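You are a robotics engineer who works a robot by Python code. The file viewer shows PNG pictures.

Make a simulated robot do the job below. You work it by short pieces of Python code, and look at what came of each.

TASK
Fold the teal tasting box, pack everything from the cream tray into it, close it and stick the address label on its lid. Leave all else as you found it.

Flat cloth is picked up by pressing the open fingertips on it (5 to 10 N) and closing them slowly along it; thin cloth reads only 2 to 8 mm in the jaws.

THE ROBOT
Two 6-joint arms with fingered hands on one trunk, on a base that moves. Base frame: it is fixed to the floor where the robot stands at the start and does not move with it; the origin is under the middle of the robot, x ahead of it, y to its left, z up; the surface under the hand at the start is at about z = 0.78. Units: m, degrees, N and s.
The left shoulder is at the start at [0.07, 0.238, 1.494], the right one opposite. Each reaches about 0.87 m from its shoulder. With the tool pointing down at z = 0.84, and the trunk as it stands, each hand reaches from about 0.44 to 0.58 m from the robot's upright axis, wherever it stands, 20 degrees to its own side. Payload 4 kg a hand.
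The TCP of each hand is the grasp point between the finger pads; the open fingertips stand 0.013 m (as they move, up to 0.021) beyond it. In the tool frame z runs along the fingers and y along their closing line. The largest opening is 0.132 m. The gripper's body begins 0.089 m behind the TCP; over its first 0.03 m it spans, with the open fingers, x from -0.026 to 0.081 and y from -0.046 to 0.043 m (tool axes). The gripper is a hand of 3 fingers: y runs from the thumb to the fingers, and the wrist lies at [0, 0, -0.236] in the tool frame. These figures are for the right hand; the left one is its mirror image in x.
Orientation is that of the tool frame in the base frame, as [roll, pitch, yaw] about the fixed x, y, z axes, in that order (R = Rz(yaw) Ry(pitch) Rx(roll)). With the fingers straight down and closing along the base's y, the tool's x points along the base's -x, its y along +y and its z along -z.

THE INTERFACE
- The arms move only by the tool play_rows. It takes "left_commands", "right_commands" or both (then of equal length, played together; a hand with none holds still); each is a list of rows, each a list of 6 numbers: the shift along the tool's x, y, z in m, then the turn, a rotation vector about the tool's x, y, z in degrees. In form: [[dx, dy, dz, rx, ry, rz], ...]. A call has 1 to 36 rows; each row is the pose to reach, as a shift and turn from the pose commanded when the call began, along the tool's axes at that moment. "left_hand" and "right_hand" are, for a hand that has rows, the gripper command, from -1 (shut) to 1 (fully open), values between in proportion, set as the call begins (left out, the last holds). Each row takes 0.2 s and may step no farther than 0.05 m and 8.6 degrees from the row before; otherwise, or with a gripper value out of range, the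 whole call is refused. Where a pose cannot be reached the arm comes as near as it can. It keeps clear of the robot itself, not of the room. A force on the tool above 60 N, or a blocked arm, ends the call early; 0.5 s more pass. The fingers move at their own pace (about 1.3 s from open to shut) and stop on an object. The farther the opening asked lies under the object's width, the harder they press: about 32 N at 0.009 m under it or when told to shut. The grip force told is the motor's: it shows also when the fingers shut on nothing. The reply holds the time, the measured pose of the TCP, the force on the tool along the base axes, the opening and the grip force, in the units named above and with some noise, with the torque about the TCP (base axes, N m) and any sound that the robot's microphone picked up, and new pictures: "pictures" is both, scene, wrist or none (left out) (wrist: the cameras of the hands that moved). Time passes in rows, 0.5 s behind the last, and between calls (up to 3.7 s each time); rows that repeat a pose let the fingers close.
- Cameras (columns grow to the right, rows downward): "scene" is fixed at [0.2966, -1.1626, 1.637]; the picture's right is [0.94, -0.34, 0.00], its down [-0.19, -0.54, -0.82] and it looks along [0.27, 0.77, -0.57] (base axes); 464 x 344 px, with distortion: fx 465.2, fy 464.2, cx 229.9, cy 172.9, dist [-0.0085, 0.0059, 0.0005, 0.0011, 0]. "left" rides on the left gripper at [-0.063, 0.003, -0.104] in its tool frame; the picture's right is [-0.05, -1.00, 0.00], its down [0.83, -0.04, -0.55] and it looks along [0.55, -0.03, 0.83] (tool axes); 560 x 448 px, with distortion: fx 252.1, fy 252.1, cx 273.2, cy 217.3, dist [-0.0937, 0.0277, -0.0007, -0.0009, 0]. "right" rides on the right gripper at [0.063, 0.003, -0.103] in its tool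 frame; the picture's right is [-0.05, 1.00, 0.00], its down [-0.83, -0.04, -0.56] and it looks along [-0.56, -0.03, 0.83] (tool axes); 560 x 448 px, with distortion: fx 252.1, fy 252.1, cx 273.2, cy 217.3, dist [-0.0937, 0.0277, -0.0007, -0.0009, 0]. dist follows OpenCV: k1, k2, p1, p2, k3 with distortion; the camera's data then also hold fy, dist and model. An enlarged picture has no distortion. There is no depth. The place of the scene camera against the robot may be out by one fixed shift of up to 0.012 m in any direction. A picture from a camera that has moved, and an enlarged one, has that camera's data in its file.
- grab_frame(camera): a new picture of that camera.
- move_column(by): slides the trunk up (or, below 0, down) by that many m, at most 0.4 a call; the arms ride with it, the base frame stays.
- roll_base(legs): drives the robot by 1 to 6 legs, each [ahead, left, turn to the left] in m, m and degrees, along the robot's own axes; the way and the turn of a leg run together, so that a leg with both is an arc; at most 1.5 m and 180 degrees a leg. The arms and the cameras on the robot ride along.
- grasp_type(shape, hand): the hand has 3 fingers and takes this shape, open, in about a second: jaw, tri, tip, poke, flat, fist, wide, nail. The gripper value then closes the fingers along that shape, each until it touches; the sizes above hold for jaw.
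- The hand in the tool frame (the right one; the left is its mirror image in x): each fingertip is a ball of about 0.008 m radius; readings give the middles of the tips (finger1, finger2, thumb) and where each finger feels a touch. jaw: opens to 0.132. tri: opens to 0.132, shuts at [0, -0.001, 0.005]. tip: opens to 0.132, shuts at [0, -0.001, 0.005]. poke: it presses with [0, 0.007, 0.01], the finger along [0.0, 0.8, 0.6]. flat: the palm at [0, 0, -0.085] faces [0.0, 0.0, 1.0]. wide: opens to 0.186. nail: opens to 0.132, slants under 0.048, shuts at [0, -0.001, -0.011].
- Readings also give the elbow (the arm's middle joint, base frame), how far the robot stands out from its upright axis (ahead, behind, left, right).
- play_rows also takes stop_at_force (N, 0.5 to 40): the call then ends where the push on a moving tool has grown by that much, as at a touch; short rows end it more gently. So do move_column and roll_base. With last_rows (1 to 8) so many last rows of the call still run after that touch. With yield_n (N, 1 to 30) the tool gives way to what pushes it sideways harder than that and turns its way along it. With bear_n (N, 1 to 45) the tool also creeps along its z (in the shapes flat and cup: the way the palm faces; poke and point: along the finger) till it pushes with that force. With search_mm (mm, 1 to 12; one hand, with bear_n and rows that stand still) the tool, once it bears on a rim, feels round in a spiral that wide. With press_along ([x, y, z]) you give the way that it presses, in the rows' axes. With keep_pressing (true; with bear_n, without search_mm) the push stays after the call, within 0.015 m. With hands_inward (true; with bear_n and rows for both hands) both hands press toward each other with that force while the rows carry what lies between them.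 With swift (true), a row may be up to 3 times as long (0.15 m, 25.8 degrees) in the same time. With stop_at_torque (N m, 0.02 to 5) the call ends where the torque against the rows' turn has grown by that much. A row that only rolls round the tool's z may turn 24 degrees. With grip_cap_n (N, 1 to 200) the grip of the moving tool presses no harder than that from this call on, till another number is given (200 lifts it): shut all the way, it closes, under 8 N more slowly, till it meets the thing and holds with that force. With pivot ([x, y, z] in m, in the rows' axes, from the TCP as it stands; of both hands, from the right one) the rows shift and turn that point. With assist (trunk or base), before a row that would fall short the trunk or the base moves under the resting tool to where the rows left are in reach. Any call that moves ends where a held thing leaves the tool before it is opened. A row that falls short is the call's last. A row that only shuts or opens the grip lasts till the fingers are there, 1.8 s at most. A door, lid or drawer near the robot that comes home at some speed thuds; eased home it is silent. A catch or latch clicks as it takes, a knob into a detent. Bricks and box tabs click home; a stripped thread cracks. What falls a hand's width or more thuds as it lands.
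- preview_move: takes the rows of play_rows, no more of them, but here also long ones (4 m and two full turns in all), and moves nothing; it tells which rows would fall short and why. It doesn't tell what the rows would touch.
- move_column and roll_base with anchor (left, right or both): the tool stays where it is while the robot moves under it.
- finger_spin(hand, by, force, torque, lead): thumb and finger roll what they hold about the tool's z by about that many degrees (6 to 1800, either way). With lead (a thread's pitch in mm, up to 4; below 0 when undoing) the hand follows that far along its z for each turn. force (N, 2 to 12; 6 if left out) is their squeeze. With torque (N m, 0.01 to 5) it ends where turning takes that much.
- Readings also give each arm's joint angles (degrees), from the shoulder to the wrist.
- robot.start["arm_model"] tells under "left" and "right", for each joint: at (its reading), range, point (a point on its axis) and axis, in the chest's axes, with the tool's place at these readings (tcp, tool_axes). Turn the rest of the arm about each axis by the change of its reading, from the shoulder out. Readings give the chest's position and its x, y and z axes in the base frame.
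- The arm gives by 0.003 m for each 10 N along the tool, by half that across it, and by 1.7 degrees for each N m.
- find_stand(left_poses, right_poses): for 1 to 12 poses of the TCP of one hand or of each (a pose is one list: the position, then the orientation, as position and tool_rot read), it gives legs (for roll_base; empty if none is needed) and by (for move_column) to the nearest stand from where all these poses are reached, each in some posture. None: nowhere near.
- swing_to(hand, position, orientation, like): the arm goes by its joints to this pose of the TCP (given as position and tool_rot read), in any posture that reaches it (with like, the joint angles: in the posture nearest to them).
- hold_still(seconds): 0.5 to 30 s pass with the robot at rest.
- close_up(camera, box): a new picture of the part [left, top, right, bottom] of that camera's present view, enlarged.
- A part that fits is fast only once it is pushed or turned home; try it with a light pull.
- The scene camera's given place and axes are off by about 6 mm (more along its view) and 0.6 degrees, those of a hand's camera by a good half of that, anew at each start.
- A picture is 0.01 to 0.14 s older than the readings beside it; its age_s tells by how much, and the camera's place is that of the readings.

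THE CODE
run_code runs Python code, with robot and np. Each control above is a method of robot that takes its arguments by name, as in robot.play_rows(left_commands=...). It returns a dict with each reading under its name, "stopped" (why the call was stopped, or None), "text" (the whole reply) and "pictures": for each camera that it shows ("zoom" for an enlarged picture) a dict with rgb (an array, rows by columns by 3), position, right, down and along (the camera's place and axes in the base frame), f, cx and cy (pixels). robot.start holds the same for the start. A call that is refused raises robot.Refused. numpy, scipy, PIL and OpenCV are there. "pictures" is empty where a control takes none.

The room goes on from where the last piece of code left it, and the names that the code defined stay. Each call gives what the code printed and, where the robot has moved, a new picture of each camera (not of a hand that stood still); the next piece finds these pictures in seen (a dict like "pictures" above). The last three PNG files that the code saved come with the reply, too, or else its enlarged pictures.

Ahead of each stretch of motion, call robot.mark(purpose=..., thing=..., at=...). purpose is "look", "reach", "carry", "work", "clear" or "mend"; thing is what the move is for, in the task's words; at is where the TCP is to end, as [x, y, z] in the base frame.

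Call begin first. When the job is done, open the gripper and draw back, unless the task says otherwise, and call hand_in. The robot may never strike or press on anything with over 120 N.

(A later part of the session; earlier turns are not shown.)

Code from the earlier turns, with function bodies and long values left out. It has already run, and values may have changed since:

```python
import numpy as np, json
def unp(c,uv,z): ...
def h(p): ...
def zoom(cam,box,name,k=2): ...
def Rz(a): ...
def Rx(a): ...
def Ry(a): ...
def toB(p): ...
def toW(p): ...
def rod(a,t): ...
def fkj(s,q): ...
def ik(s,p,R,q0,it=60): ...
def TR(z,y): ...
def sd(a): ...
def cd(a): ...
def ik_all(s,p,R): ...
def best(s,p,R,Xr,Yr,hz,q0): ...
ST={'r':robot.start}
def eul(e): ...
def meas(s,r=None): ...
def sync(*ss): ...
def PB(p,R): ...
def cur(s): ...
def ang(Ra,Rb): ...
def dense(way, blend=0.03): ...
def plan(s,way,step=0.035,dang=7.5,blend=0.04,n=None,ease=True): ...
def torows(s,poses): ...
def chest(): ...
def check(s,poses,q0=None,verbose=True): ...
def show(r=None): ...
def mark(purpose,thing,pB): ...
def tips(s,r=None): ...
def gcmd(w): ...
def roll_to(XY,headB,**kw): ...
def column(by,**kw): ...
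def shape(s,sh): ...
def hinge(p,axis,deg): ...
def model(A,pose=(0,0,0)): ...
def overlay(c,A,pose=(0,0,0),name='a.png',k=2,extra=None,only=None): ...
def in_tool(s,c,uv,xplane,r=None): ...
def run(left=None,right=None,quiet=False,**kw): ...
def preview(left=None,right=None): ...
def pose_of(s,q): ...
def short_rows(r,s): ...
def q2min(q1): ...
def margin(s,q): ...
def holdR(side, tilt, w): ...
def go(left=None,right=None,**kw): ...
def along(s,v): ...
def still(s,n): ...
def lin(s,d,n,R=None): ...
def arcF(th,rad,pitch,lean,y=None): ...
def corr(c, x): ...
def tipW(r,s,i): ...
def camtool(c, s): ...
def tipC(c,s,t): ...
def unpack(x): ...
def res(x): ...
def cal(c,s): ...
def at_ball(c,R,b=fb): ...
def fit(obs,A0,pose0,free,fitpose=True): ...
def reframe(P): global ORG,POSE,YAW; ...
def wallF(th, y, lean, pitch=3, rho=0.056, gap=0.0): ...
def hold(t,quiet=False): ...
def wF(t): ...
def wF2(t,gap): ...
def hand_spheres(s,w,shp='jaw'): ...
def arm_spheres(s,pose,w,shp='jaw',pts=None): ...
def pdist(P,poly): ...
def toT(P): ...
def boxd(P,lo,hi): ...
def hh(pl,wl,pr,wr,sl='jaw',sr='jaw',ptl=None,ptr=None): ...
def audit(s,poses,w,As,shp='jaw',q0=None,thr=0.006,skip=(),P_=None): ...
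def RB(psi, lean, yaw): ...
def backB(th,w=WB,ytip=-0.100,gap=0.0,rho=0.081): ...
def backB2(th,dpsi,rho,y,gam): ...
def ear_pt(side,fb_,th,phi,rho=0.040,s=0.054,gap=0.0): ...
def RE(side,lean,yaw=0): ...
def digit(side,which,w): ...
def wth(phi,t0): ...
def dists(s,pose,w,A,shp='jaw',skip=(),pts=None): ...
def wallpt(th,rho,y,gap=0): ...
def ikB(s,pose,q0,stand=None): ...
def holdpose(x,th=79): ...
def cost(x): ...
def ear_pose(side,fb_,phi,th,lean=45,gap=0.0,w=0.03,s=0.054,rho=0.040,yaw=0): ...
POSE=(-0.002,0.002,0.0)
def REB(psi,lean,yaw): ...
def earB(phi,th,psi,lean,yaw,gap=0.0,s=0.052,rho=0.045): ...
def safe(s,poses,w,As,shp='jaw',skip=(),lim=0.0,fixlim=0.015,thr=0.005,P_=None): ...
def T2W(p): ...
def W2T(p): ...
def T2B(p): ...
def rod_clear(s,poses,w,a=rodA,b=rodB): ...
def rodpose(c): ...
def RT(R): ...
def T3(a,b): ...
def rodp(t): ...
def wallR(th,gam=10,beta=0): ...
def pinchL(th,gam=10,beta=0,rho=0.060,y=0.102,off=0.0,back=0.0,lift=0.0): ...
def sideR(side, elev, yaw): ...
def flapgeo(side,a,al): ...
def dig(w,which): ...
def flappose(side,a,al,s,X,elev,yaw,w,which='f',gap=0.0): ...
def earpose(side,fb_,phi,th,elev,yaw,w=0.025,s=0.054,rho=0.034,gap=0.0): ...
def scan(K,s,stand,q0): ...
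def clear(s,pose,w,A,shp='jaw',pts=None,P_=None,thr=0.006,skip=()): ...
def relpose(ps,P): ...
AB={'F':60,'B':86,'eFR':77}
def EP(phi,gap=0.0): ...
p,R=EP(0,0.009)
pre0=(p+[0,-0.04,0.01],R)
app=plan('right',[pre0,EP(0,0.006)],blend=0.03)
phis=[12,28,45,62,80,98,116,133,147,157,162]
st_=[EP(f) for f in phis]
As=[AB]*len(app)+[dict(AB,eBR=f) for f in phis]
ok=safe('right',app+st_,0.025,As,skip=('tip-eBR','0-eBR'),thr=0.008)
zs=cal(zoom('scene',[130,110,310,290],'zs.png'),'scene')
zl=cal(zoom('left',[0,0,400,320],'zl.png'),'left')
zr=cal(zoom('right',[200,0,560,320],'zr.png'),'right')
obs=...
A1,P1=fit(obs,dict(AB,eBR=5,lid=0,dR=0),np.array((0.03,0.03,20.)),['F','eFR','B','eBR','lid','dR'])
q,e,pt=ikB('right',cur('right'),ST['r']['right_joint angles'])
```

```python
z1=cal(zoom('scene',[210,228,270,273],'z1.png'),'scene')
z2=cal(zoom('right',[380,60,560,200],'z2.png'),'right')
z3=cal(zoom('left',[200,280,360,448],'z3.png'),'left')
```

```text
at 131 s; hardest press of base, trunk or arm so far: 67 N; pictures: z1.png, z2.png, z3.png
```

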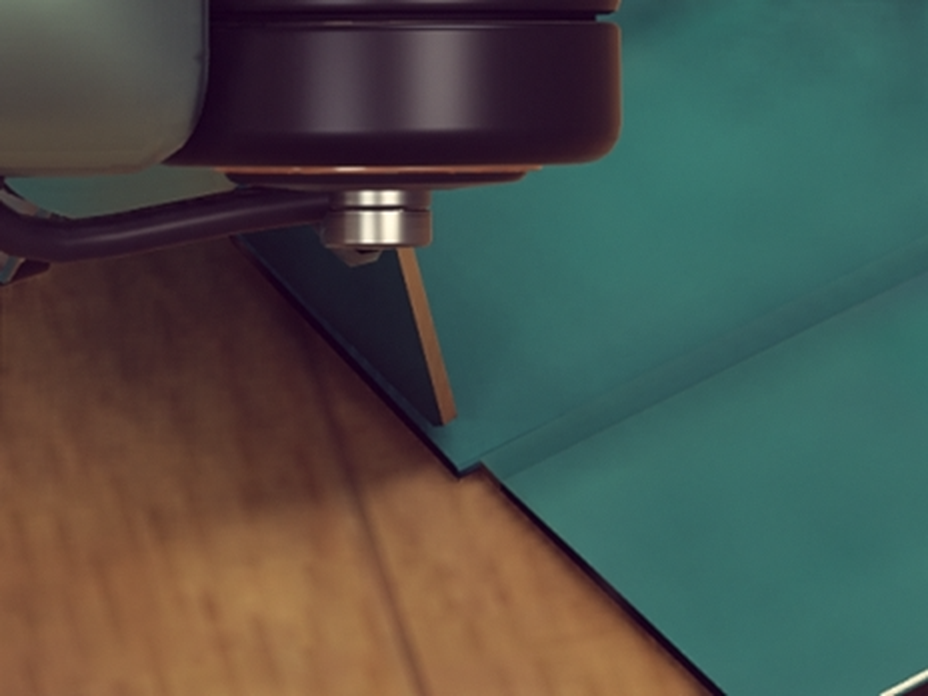

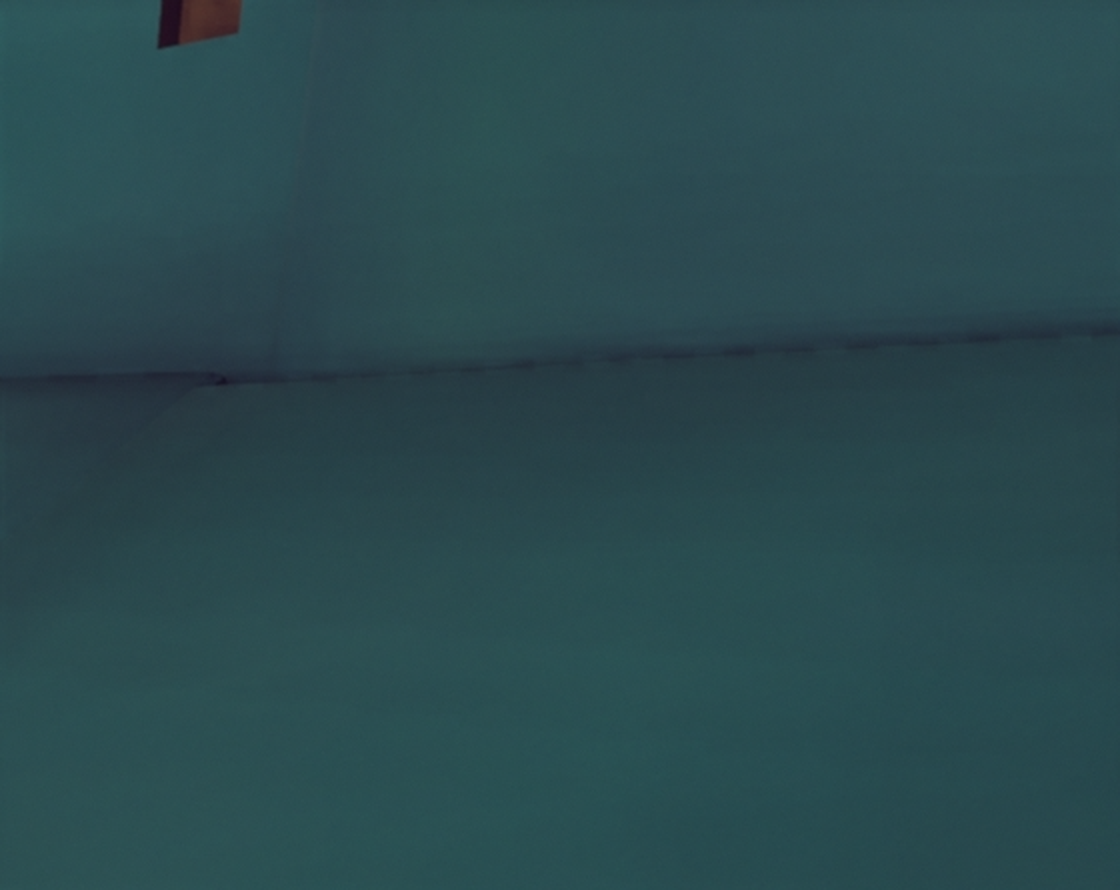

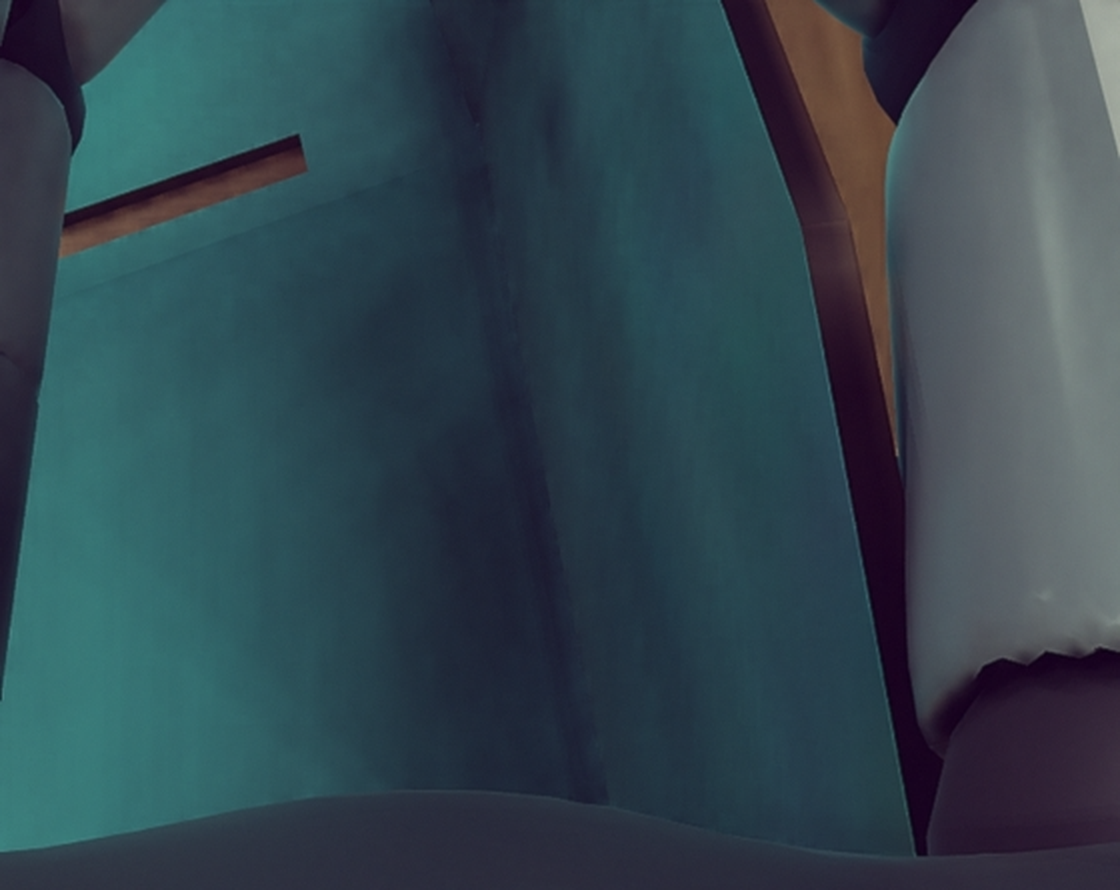

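```python
p0,R0=cur('right')
way=[(p0+[0.012,-0.05,-0.002],R0),(np.array([-0.03,-0.175,0.828]),sideR('right',38,-3)),(np.array([-0.075,-0.235,0.832]),sideR('right',36,12)),(np.array([-0.135,-0.245,0.832]),sideR('right',35,18))]
PR=plan('right',way,blend=0.04)
ok=safe('right',PR,0.025,A1,P_=P1,lim=-0.006,thr=0.006)
if ok:
    mark('mend','teal tasting box (back-right ear)',PR[-1][0])
    r=go(right=PR)
```

```text
right rows 8 min margin 18.0 err 0.0000 jump 9 end q [-31.  39.  89. 105. -60.  70.]
    0 m18.0 {} {'th2-lid': 5.0, 'th2-dR': 5.7, 'palm-dR': 0.1, 'body-dR': 2.3}
t 133.7 stopped: None
  left B [-0.0793  0.0953  0.8335] z [ 0.02  -0.987 -0.158] y [0.995 0.005 0.095] F [-1.5  2.7 24.9] T [ 0.12 -0.33  0.32] w 0.0001 g 31.3 dev [ 0.0031 -0.0009 -0.002 ]
  right B [-0.1333 -0.2447  0.8304] z [ 0.247  0.781 -0.574] y [-0.171 -0.547 -0.819] F [-0.5 -0.3  0.5] T [-0.02 -0.02 -0.02] w 0.0255 g 0.1 dev [ 0.0017  0.0003 -0.0016]
   | left_still pressing with: 24
   | left_touch: [[-0.0093, 0.0011, 0.0063], [0.0137, 0.0045, 0.0097], [-0.0005, -0.0029, 0.002]]
   | right joints allow a turn about the tool's z of: [100.0, -240.0]
   | hardest press of base, trunk or arm so far: 67 N
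   | stops so far: 1
at 134 s; hardest press of base, trunk or arm so far: 67 N; pictures: scene, right
```

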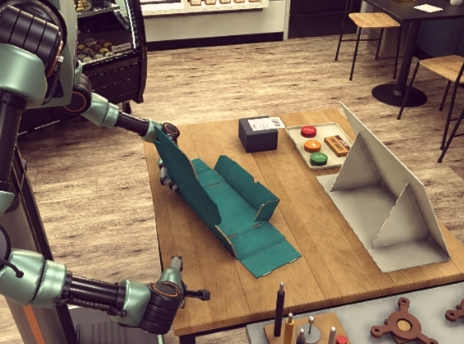

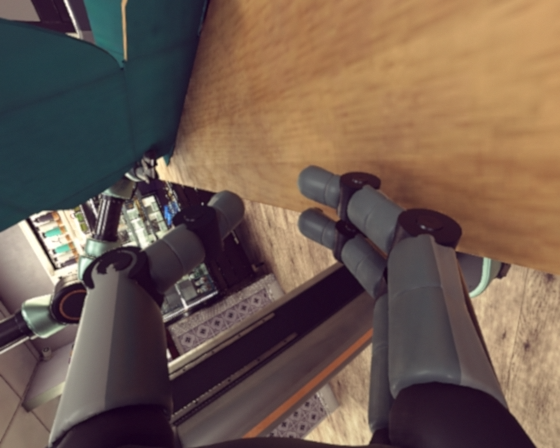

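```python
sync('left'); p0,R0=cur('left')
K=[(p0+np.array([-0.001,0,0])*t,Rz(-19*t)@R0) for t in (0.1,0.3,0.5,0.7,0.9,1,1)]
if safe('left',K,0.003,None):
    mark('mend','teal tasting box (square it again)',K[-1][0])
    r=run(left=K,bear_n=24,press_along=along('left',[0,0,-1]),keep_pressing=True)
    AB={'F':60,'B':86,'eFR':77}
    zs=cal(zoom('scene',[110,90,330,310],'zs.png'),'scene'); overlay(zs,AB,POSE,'zs.png')
    zr=cal(zoom('right',[60,0,420,288],'zr.png'),'right'); overlay(zr,AB,POSE,'zr.png')
```

```text
left rows 7 min margin 13.0 err 0.0000 jump 4 end q [  12.    4.   43.   75. -102.  -44.]
t 135.3 stopped: None
  left B [-0.0804  0.0969  0.8335] z [-0.305 -0.94  -0.152] y [ 0.943 -0.321  0.09 ] F [-2.6  5.7 25.3] T [-0.02 -0.17  0.46] w 0.0001 g 32.6 dev [0. 0. 0.]
  right B [-0.1331 -0.2444  0.8305] z [ 0.246  0.781 -0.574] y [-0.172 -0.547 -0.819] F [ 1.3  0.5 -0.1] T [-0.01 -0.02  0.  ] w 0.0255 g 0.1 dev [ 0.0019  0.0006 -0.0015]
   | left_still pressing with: 24
   | left_touch: [[-0.0091, 0.0017, 0.0094], [0.0152, 0.004, 0.0108], [-0.001, -0.0028, 0.0016]]
   | left joints allow a turn about the tool's z of: [120.0, -210.0]
   | hardest press of base, trunk or arm so far: 67 N
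   | stops so far: 1
at 135 s; hardest press of base, trunk or arm so far: 67 N; pictures: scene, left, zs.png, zr.png
```

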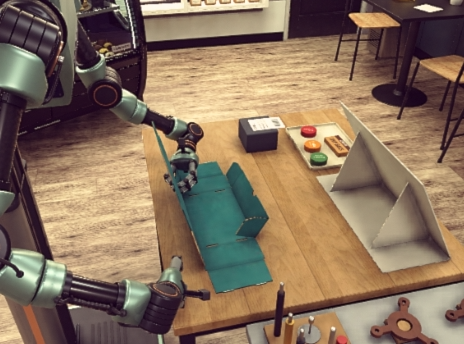

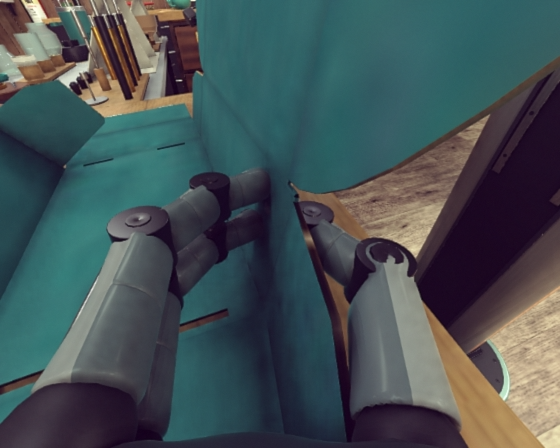

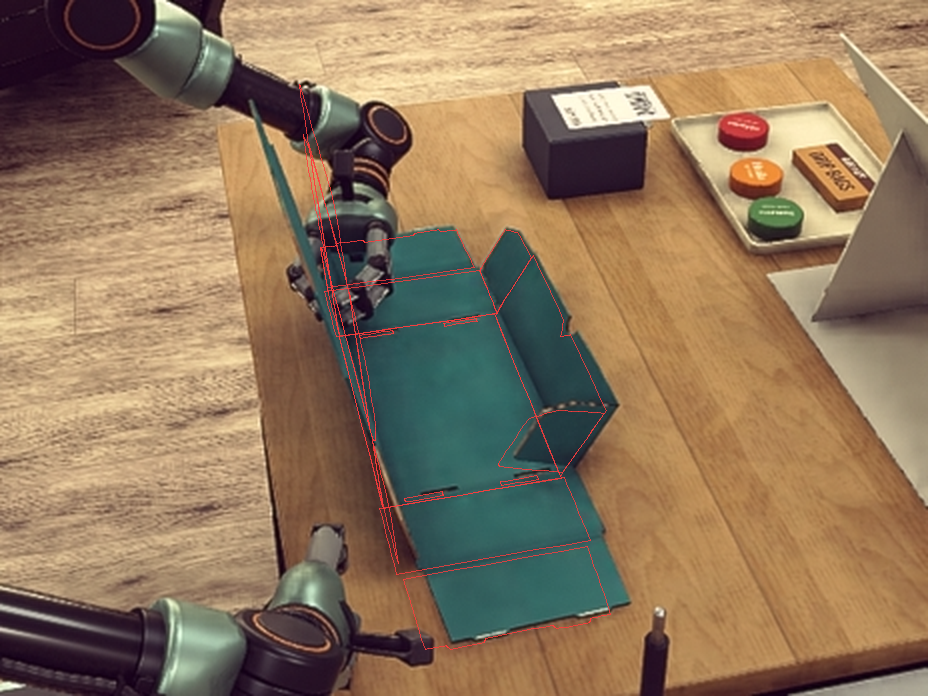

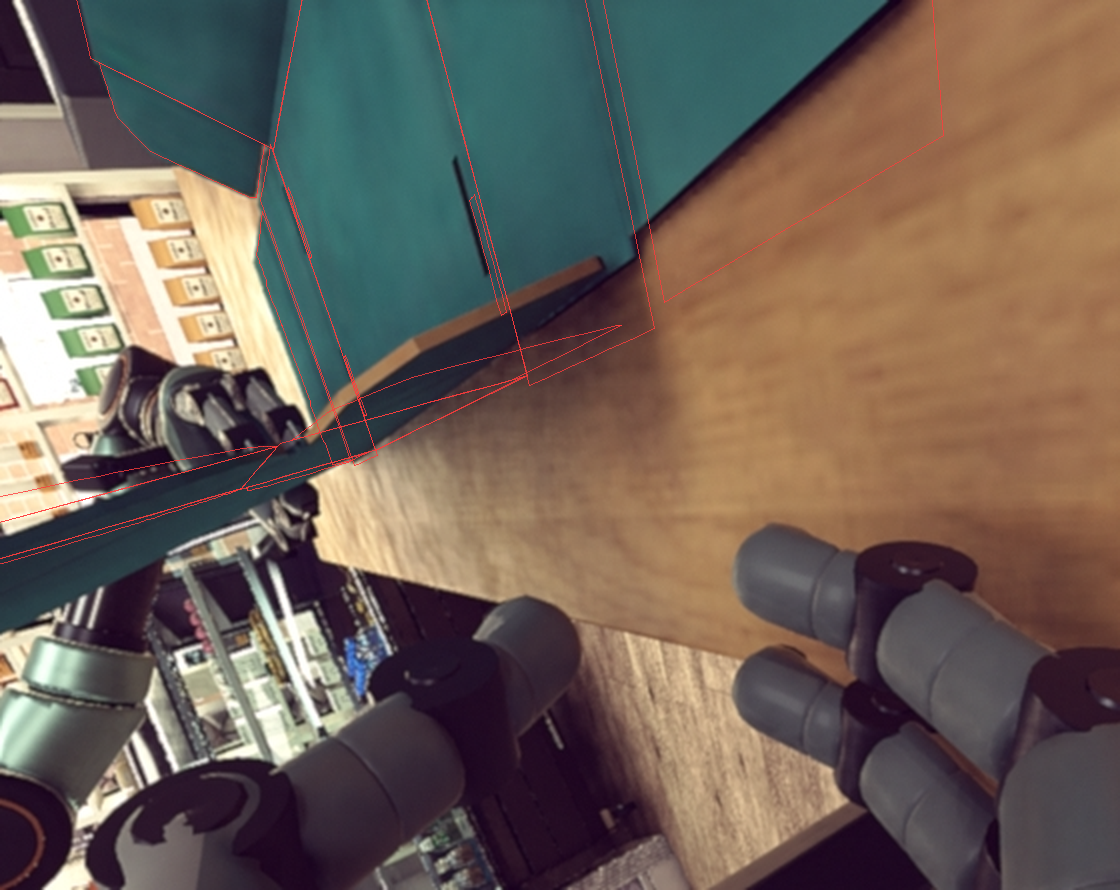

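```python
obs=[(zs,h(a),n,i) for a,n,i in [((630,603),'iR',1),((450,642),'iR',10),((606,531),'oR',1),((421,571),'oR',2),((618,404),'F',5),((533,251),'F',1),((513,457),'eFR',2),((527,419),'eFR',3),((249,100),'T',3),((412,561),'eBR',2),((457,227),'iL',1)]]
obsr=[(zr,h(a),n,i) for a,n,i in [((453,157),'slotR1',0),((484,275),'slotR1',1),((636,260),'oR',2),((599,259),'eBR',2),((412,340),'eBR',3),((337,398),'eBR',4),((306,436),'eBR',5),((92,59),'F',1)]]
A1,P1=fit(obs+obsr,dict(AB,eBR=1,lid=0),np.array((0.0,0.0,2.)),['F','eFR','B','eBR','lid'])
A2,P2=fit(obsr,dict(AB,eBR=1,lid=0),np.array((0.0,0.0,2.)),['B','eBR'])
print([ (toB(unp(zr,h(a),0.7828))[0]).round(4) for a in [(599,259),(636,260)]])
```

```text
pose [0.0101 0.0031 1.6778] {'F': 64.3, 'eFR': 79.6, 'B': 75.9, 'eBR': -0.8, 'lid': 0.0} err mm [1.7 1.7 1.1 3.8 3.9 1.8 4.3 7.1 1.9 2.4 0.2 1.1 1.6 1.3 0.8 1.8 0.5 2.  3.5]
pose [0.0081 0.0039 2.1683] {'B': 75.9, 'eBR': 0.3} err mm [0.3 1.1 1.  0.4 1.2 0.8 2.  1. ]
[array([-0.0597, -0.1764,  0.7828]), array([-0.0644, -0.1919,  0.7828])]
at 135 s; hardest press of base, trunk or arm so far: 67 N; pictures: none, as the robot has not moved
```

```python
reframe((0.0088,0.0036,2.0)); sync('right')
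AB={'F':62,'B':76,'eFR':78}
def EP(phi,gap=0.0,th=76): return earpose('right','B',phi,th,np.interp(phi,[0,90,165],[35,38,40]),np.interp(phi,[0,90,165],[14,6,-13]),w=0.025,s=np.interp(phi,[0,90,165],[0.050,0.055,0.058]),rho=0.040,gap=gap)
app=plan('right',[EP(0,0.015),EP(0,0.003)],blend=0.02)
phis=[6,12,18,25,25,25,25]
st_=[EP(f) for f in phis]
As=[AB]*len(app)+[dict(AB,eBR=f) for f in phis]
ok=safe('right',app+st_,0.025,As,skip=('tip-eBR','0-eBR'),thr=0.008); print(ok,len(app))
if ok:
    mark('work','teal tasting box (back-right ear)',st_[-1][0])
    r=go(right=app+st_)
    zs=cal(zoom('scene',[160,170,300,300],'zs.png'),'scene'); overlay(zs,dict(AB,eBR=25),POSE,'zs.png')
    zr=cal(zoom('right',[140,0,440,240],'zr.png'),'right'); overlay(zr,dict(AB,eBR=25),POSE,'zr.png')
```

```text
frame [ 0.5978 -0.1995  0.    ] -3.8 robot at [-0.422  0.049  1.38 ]
right rows 11 min margin 33.8 err 0.0000 jump 7 end q [-14.  25.  84.  83. -74.  78.]
    2 m35.3 {} {'fc1-table': 7.5, 'fa1-table': 7.5}
    3 m34.1 {} {'th1-eBR': 3.1}
    4 m34.0 {} {'th1-eBR': 2.0}
    5 m34.0 {} {'th1-eBR': 3.4}
    6 m34.0 {} {'th1-eBR': 4.8}
    7 m33.8 {} {'th1-eBR': 6.4}
    8 m33.8 {} {'th1-eBR': 6.4}
    9 m33.8 {} {'th1-eBR': 6.4}
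    10 m33.8 {} {'th1-eBR': 6.4}
True 4
t 137.9 stopped: None
  left B [-0.0856  0.0963  0.8336] z [-0.34  -0.928 -0.15 ] y [ 0.931 -0.355  0.088] F [-0.8  4.4 25.8] T [-0.04 -0.15  0.41] w 0.0001 g 31.9 dev [ 0.0003 -0.0001  0.0001]
  right B [-0.0827 -0.1754  0.8231] z [ 0.17   0.792 -0.586] y [-0.117 -0.575 -0.81 ] F [-0.6 -0.7 -0.5] T [-0.02 -0.02  0.  ] w 0.0231 g 0.1 dev [ 0.0008 -0.0006 -0.0006]
   | left_mean force: [-0.98, 4.37, 24.56]
   | left_still pressing with: 24
   | left_touch: [[-0.0088, 0.0019, 0.0087], [0.0135, 0.0036, 0.01], [-0.0004, -0.0038, 0.0016]]
   | right_mean force: [-1.42, -0.07, -0.1]
   | right_touch: [-, -, [0.005, -0.0289, 0.0077]]
   | right joints allow a turn about the tool's z of: [90.0, -250.0]
   | hardest press of base, trunk or arm so far: 67 N
   | stops so far: 1
at 138 s; hardest press of base, trunk or arm so far: 67 N; pictures: scene, right, zs.png, zr.png
```

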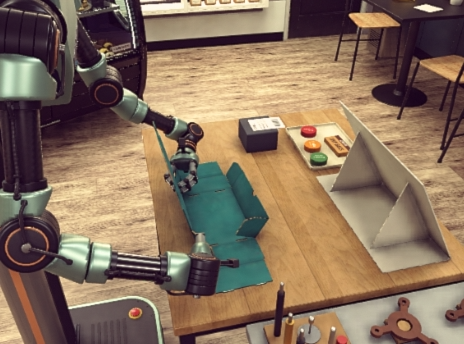

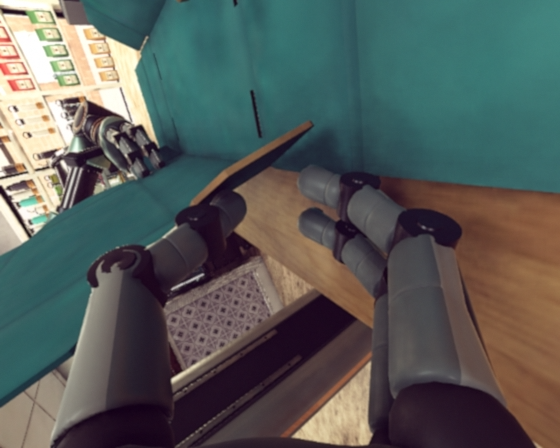

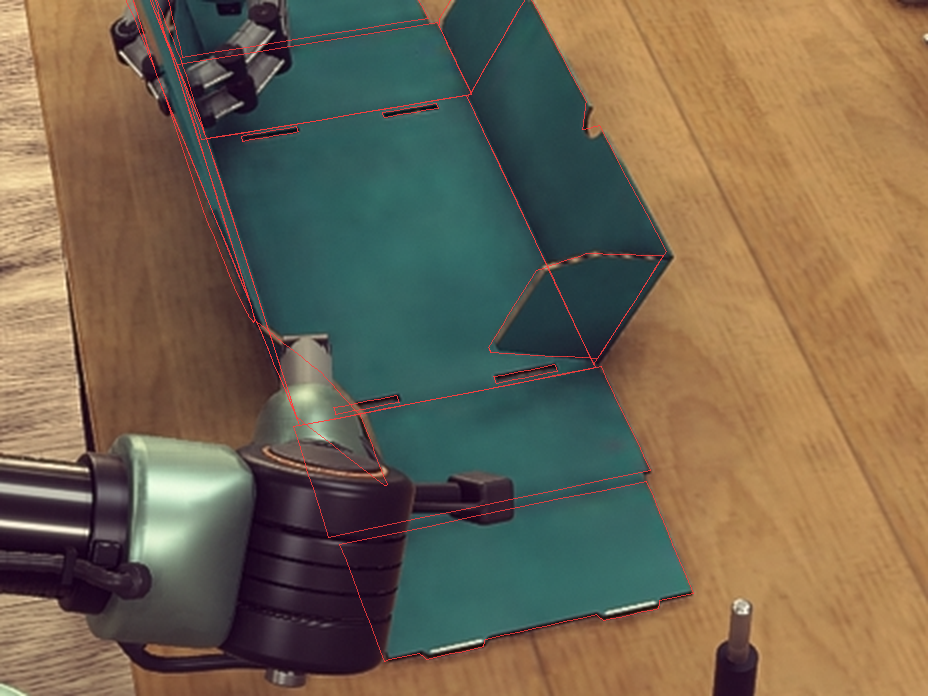

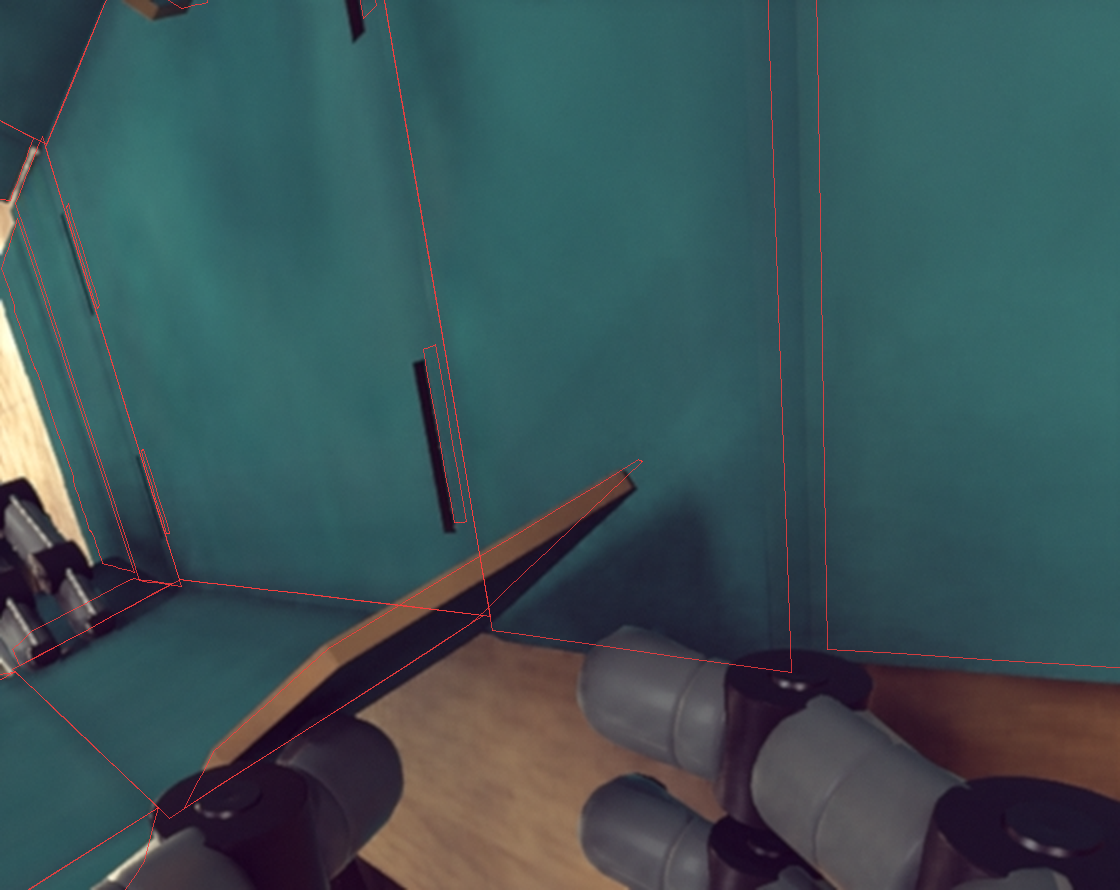

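```python
def EP(phi,gap=0.0,th=76): return earpose('right','B',phi,th,np.interp(phi,[0,90,165],[35,38,40]),np.interp(phi,[0,90,165],[14,6,-13]),w=0.025,s=np.interp(phi,[25,40,90,165],[0.056,0.061,0.056,0.060]),rho=0.035,gap=gap)
phis=[32,45,60,76,92,108,124,138,150,158,162,162,162]
st_=[EP(f) for f in phis]
As=[dict(AB,eBR=f) for f in phis]
ok=safe('right',st_,0.025,As,skip=('tip-eBR','0-eBR'),thr=0.008); print(ok)
if ok:
    mark('work','teal tasting box (back-right ear)',st_[-1][0])
    r=go(right=st_)
    zs=cal(zoom('scene',[160,170,300,300],'zs.png'),'scene'); overlay(zs,dict(AB,eBR=162),POSE,'zs.png')
```

```text
right rows 13 min margin 14.6 err 0.0000 jump 4 end q [  3.   5.  76.  53. -95.  72.]
    0 m33.5 {} {'th1-eBR': 7.3}
True
t 141.2 stopped: None
  left B [-0.0858  0.0963  0.8335] z [-0.339 -0.929 -0.148] y [ 0.931 -0.353  0.088] F [-1.8  4.8 25. ] T [-0.03 -0.15  0.33] w 0.0001 g 31.9 dev [ 0.0001 -0.0001  0.    ]
  right B [-0.0504 -0.0668  0.8263] z [-0.161  0.748 -0.644] y [ 0.137 -0.629 -0.765] F [ 0.7 -0.3  1.3] T [-0.01 -0.    0.01] w 0.0238 g 0.1 dev [-0.0002  0.0008 -0.0004]
   | left_mean force: [-2.16, 4.31, 25.37]
   | left_still pressing with: 24
   | left_touch: [[-0.0089, 0.0005, 0.0081], [0.0139, 0.0044, 0.0101], [-0.0008, -0.0021, 0.0026]]
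   | right_mean force: [0.41, -0.33, 0.44]
   | right_touch: [-, [-0.0159, 0.0204, 0.0149], -]
   | right joints allow a turn about the tool's z of: [100.0, -240.0]
   | hardest press of base, trunk or arm so far: 67 N
   | stops so far: 1
at 141 s; hardest press of base, trunk or arm so far: 67 N; pictures: scene, right, zs.png
```

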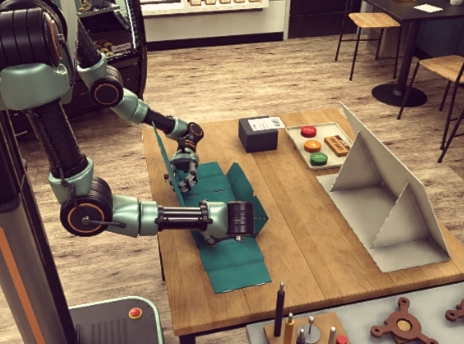

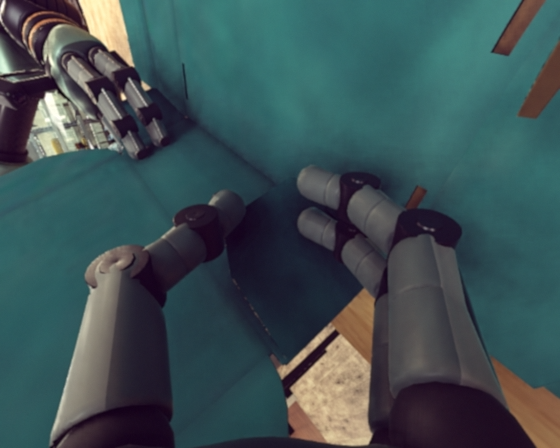

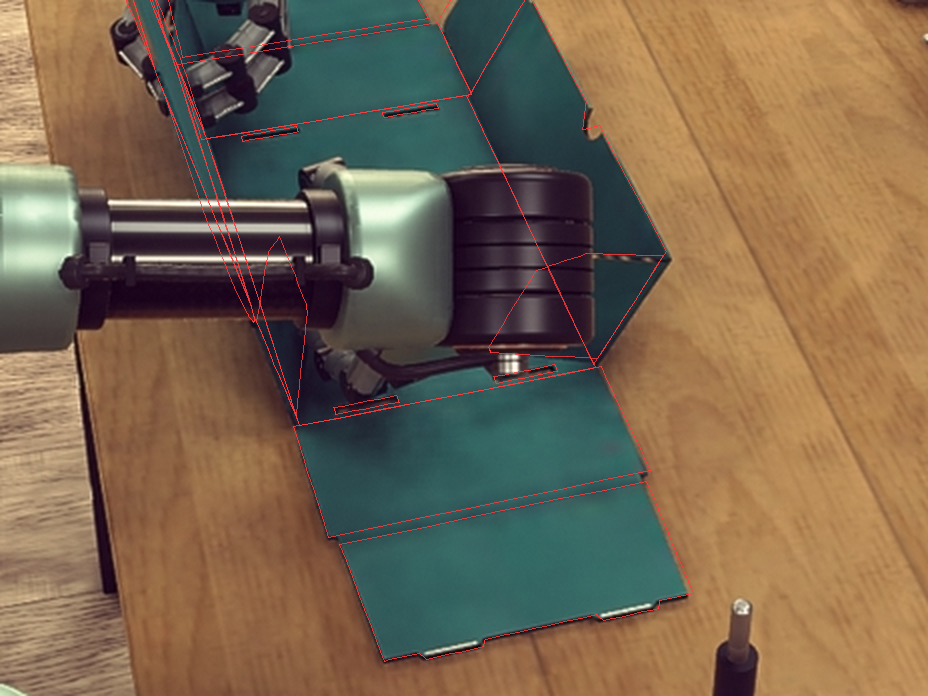

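```python
def fpose(c,elev,yaw,w,which='f',side='right'):
    R=sideR(side,elev,yaw); return np.array(c,float)-R@dig(w,which),R
e0=fpose([-0.085,-0.305,0.800],33,24,0.025)
p,R=EP(92,gap=0.012)
PR=plan('right',[EP(128,0.004),(p,R),(np.array([-0.05,-0.23,0.835]),sideR('right',35,16)),e0],blend=0.03)
sync('left'); p0,R0=cur('left'); n=len(PR)
tt=np.r_[np.zeros(n-6),[0.08,0.25,0.5,0.75,0.92,1]]
PL=[(p0+np.array([0.008,0.001,0.046])*t,Rz(8*min(1,t*2))@R0) for t in tt]
As=[dict(AB,eBR=e) for e in np.r_[[140,120,100],[85]*(n-3)]]
ok=safe('right',PR,0.025,As,skip=('tip-eBR','0-eBR'),thr=0.008) and safe('left',PL,0.003,None); print(n)
if ok:
    mark('reach','teal tasting box (right side flap)',e0[0])
    r=go(left=PL,right=PR)
    zs=cal(zoom('scene',[130,110,310,300],'zs.png'),'scene')
    zr=cal(zoom('right',[100,0,460,288],'zr.png'),'right')
```

```text
right rows 9 min margin 16.7 err 0.0000 jump 7 end q [-14.  37.  68. 106. -69.  66.]
    0 m16.7 {} {'th1-eBR': 6.5}
left rows 9 min margin 12.9 err 0.0000 jump 8 end q [  1.   7.  65.  84. -98. -30.]
9
t 143.5 stopped: None
  left B [-0.0799  0.0973  0.872 ] z [-0.219 -0.961 -0.166] y [ 0.969 -0.234  0.075] F [-0.   0.2 -0.5] T [ 0.01 -0.04  0.01] w 0.0001 g 31.6 dev [-0.0021 -0.     -0.0075]
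  right B [-0.082  -0.3002  0.8205] z [ 0.343  0.763 -0.548] y [-0.221 -0.501 -0.837] F [0.6 0.  0. ] T [ 0.02 -0.03  0.04] w 0.0248 g 0.1 dev [ 0.0001 -0.0015  0.0006]
   | left_touch: [[-0.0114, 0.0006, 0.0052], [0.0123, 0.0018, 0.0052], [-0.0003, -0.0019, 0.0027]]
   | left joints allow a turn about the tool's z of: [140.0, -200.0]
   | right joints allow a turn about the tool's z of: [100.0, -240.0]
   | hardest press of base, trunk or arm so far: 67 N
   | stops so far: 1
at 143 s; hardest press of base, trunk or arm so far: 67 N; pictures: scene, right, left, zs.png, zr.png
```

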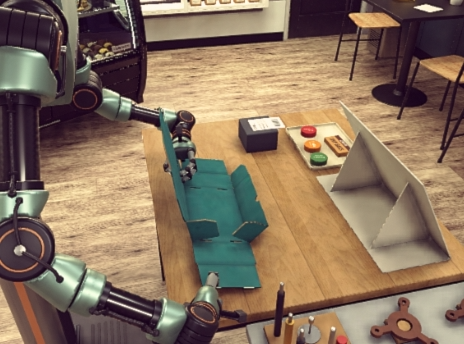

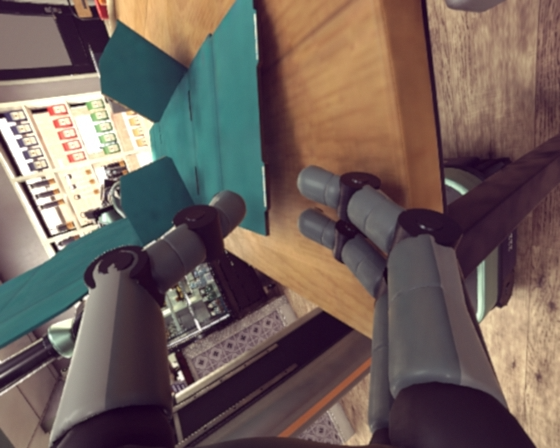

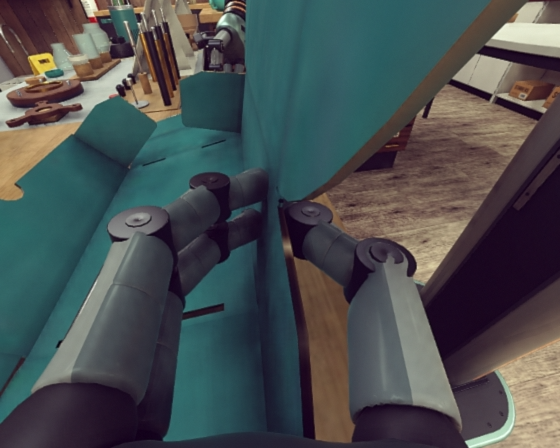

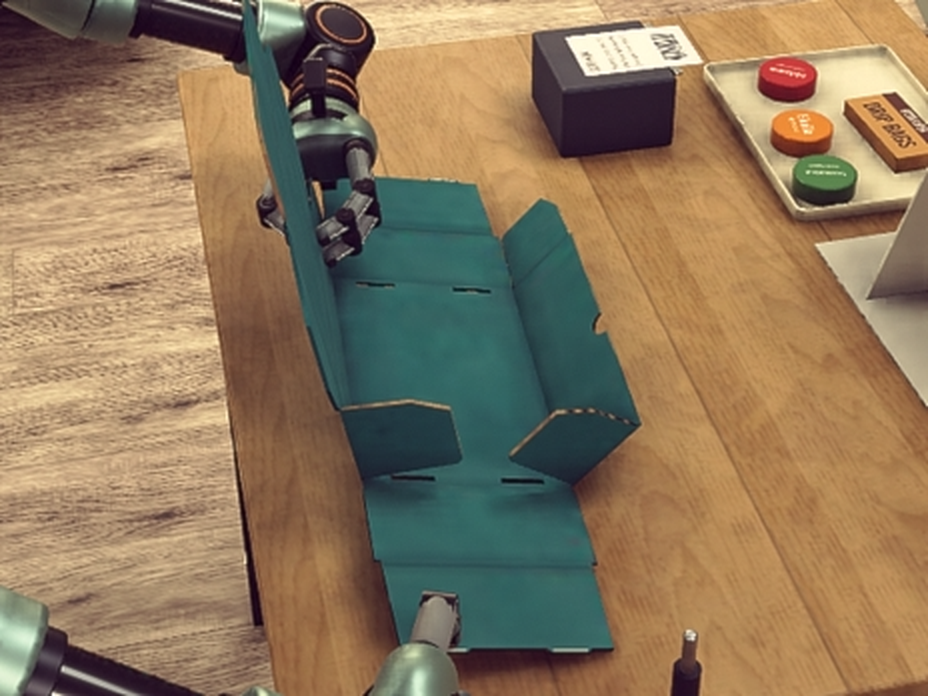

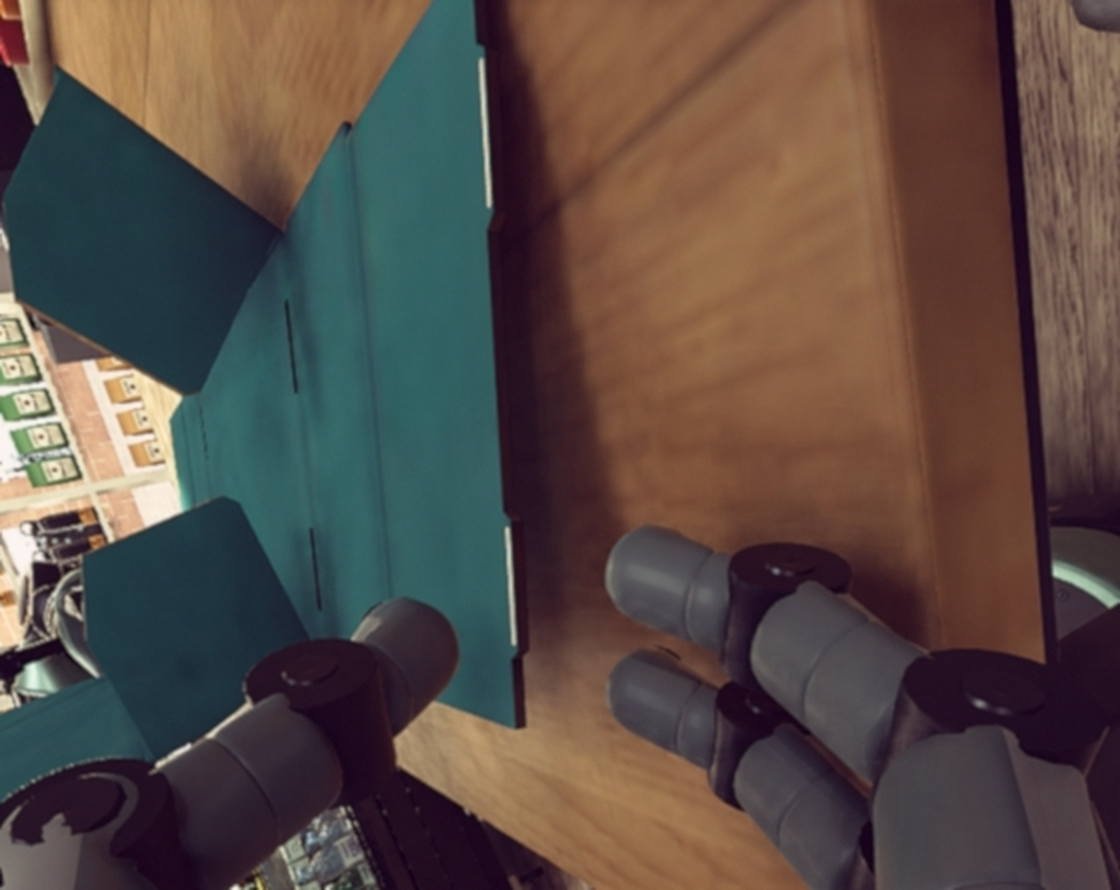

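```python
_model0=model
def model(A,pose=(0,0,0)):
    M=_model0(A,(0,0,0)); t=A.get('tilt',0.0); ro=A.get('roll',0.0); dz=A.get('dz',0.0)/1000
    T=hinge([0.079 if t>=0 else -0.079,0,0.780],[0,1,0],t)
    T=hinge([0,0.1185 if ro>=0 else -0.1185,0.780],[-1,0,0],ro)@T
    Rr=Rz(pose[2])
    return {k:(P@T[:3,:3].T+T[:3,3])@Rr.T+[pose[0],pose[1],dz] for k,P in M.items()}
obs=[(zs,h(a),n,i) for a,n,i in [((612,648),'iR',1),((598,566),'oR',1),((374,558),'oR',2),((640,423),'F',5),((568,233),'F',1),((510,457),'eFR',2),((555,411),'eFR',3),((461,461),'eBR',2),((450,406),'eBR',3),((410,401),'eBR',4),((343,408),'eBR',5),((476,184),'iL',1)]]
obsr=[(zr,h(a),n,i) for a,n,i in [((286,300),'slotR0',1),((295,393),'slotR0',0),((310,529),'slotR1',0),((318,610),'slotR1',1),((515,726),'iR',10),((346,124),'oR',1),((58,68),'F',5),((240,502),'eBR',2),((86,556),'eBR',3),((200,393),'eFR',2)]]
A0={'F':62,'B':72,'eFR':78,'eBR':95,'tilt':12,'oR':-1}
A1,P1=fit(obs+obsr,A0,np.array((0.0,0.0,-5.)),['F','eFR','B','eBR','tilt','oR'])
A2,P2=fit(obsr,A1,np.array(P1),['tilt','oR','eBR'])
print(model(A1,P1)['iR'].round(4)[[1,10]],model(A2,P2)['iR'].round(4)[[1,10]])
overlay(zr,A2,P2,'zr.png')
```

```text
pose [-0.009  -0.0038 -5.6052] {'F': 59.5, 'eFR': 73.6, 'B': 69.2, 'eBR': 78.1, 'tilt': 11.2, 'oR': -0.3} err mm [0.5 3.8 2.7 4.  1.7 0.9 1.1 0.7 2.8 1.1 3.8 7.9 0.4 1.1 1.5 1.9 1.8 1.2 3.1 4.9 1.8 4.3]
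pose [-0.0095 -0.0032 -5.4804] {'tilt': 11.7, 'oR': -0.5, 'eBR': 68.1} err mm [0.4 0.5 0.5 0.8 1.3 0.8 2.8 1.2 1.8 4.8]
[[ 0.0366 -0.281   0.7833]
 [-0.104  -0.2672  0.8112]] [[ 0.0367 -0.2804  0.7829]
 [-0.1037 -0.2669  0.8121]]
at 143 s; hardest press of base, trunk or arm so far: 67 N; pictures: zr.png
```

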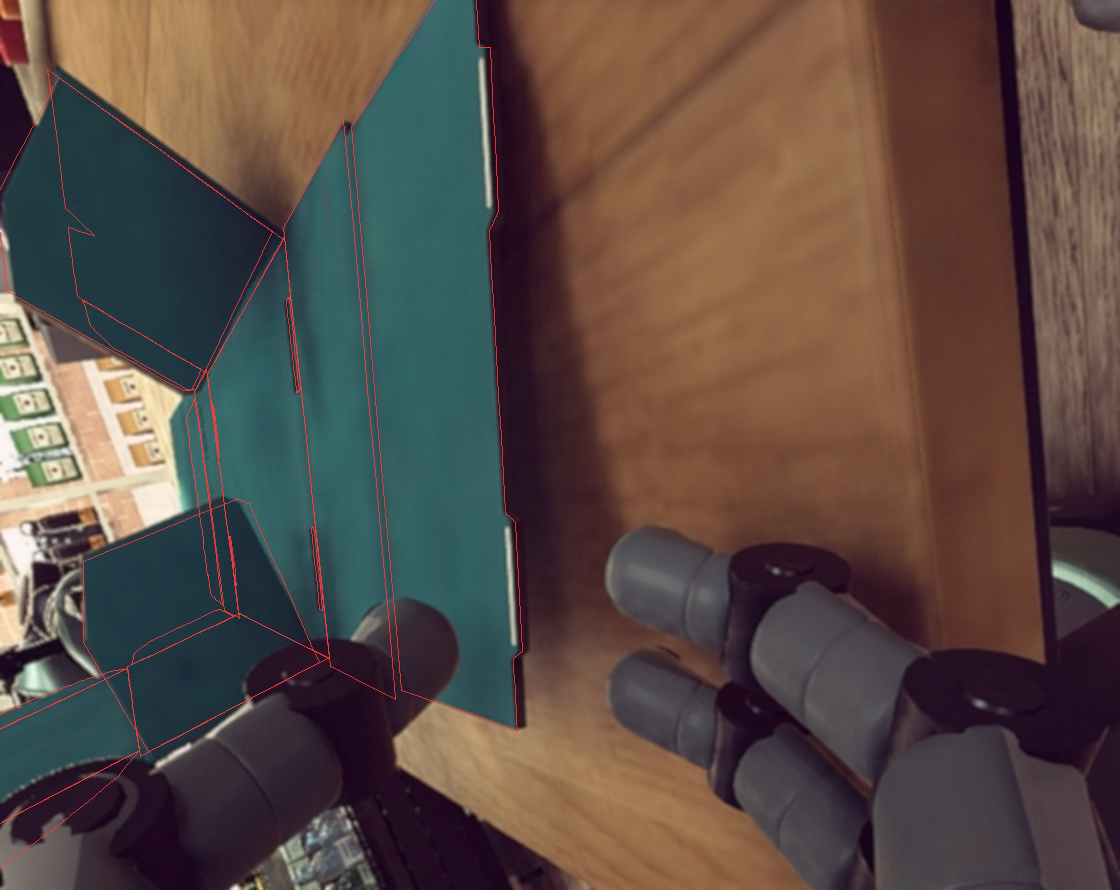

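```python
reframe((-0.0093,-0.0034,-5.5)); sync('right')
AB={'F':60,'B':69,'eFR':75,'eBR':75,'tilt':11.4}
e1=fpose([-0.056,-0.284,0.7925],33,16,0.025); e2=fpose([-0.053,-0.256,0.7925],33,15,0.025); e3=fpose([-0.051,-0.255,0.800],31,15,0.025)
PR=plan('right',[e1,e2],blend=0.015,step=0.02)
ok=safe('right',PR,0.025,AB,thr=0.006)
n=len(PR)
sync('left'); p0,R0=cur('left'); print(p0)
PL=[(p0,R0)]*n+[(p0+np.array([-0.001,0,-0.030])*t,R0) for t in (0.3,0.7,1)]
PR=PR+[(e2[0]*(1-t)+e3[0]*t,e3[1]) for t in (0.3,0.7,1)]
if ok:
    mark('reach','teal tasting box (right side flap)',e3[0])
    r=go(left=PL,right=PR)
    if r and not r['stopped']:
        mark('work','teal tasting box (hold the back wall down)',cur('left')[0])
        r=run(left=still('left',3),bear_n=24,press_along=along('left',[0,0,-1]),keep_pressing=True)
        AB={'F':60,'B':80,'eFR':75,'eBR':75,'oR':10}
        zs=cal(zoom('scene',[130,110,310,300],'zs.png'),'scene'); overlay(zs,AB,POSE,'zs.png')
        zr=cal(zoom('right',[60,0,420,288],'zr.png'),'right'); overlay(zr,AB,POSE,'zr.png')
```

```text
frame [ 0.5883 -0.2023  0.    ] -9.3 robot at [-0.412  0.011  1.383]
right rows 4 min margin 40.9 err 0.0000 jump 3 end q [-15.  32.  74.  99. -68.  69.]
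    1 m43.7 {} {'fctip-table': 4.5, 'fc0-table': 4.7, 'fc1-table': 2.9, 'fatip-table': 4.5, 'fa0-table': 4.7, 'fa1-table': 2.9}
    2 m41.8 {} {'fctip-table': 4.0, 'fc0-table': 4.2, 'fc1-table': 2.4, 'fatip-table': 4.0, 'fa0-table': 4.2, 'fa1-table': 2.4}
    3 m40.9 {} {'fctip-iR': 5.8, 'fctip-table': 4.0, 'fc0-table': 4.2, 'fc1-table': 2.4, 'fatip-table': 4.0, 'fa0-table': 4.2, 'fa1-table': 2.4}
[-0.07988008  0.09343518  0.872     ]
t 146.1 stopped: None
  left B [-0.0792  0.0926  0.8431] z [-0.131 -0.978 -0.163] y [ 0.986 -0.145  0.077] F [ 1.3 -0.2 -0.1] T [-0.07 -0.1   0.07] w 0.0001 g 32.3 dev [ 0.0016 -0.0008  0.0011]
  right B [-0.0492 -0.247   0.8205] z [ 0.221  0.827 -0.517] y [-0.135 -0.499 -0.856] F [-0.5  0.  -0.4] T [-0.03  0.01  0.02] w 0.0257 g 0.0 dev [0.0002 0.002  0.0004]
   | left_touch: [[-0.0107, 0.0, 0.0039], [0.0116, 0.0031, 0.0047], [-0.0011, -0.001, 0.0031]]
   | right_touch: [-, [-0.0126, 0.0141, 0.0023], -]
   | left joints allow a turn about the tool's z of: [130.0, -210.0]
   | right joints allow a turn about the tool's z of: [100.0, -240.0]
   | hardest press of base, trunk or arm so far: 67 N
   | stops so far: 1
t 147.2 stopped: None
  left B [-0.0804  0.0907  0.8333] z [-0.122 -0.981 -0.149] y [ 0.987 -0.137  0.089] F [-4.2  1.4 24.6] T [-0.09 -0.1   0.02] w 0.0001 g 32.3 dev [0. 0. 0.]
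  right B [-0.0505 -0.2476  0.8205] z [ 0.222  0.827 -0.517] y [-0.134 -0.499 -0.856] F [0.1 0.3 0.8] T [ 0.03 -0.01  0.01] w 0.0249 g 0.1 dev [-0.0011  0.0013  0.0004]
   | left_mean force: [-2.03, 1.13, 10.98]
   | left_still pressing with: 24
   | left_touch: [[-0.0113, 0.0, 0.0039], [0.0121, 0.0017, 0.0053], [-0.0013, -0.0014, 0.0032]]
   | right_mean force: [0.11, -0.22, -0.82]
   | right_touch: [-, [-0.012, 0.0139, 0.0039], -]
   | left joints allow a turn about the tool's z of: [130.0, -210.0]
   | hardest press of base, trunk or arm so far: 67 N
   | stops so far: 1
at 147 s; hardest press of base, trunk or arm so far: 67 N; pictures: scene, right, left, zs.png, zr.png
```

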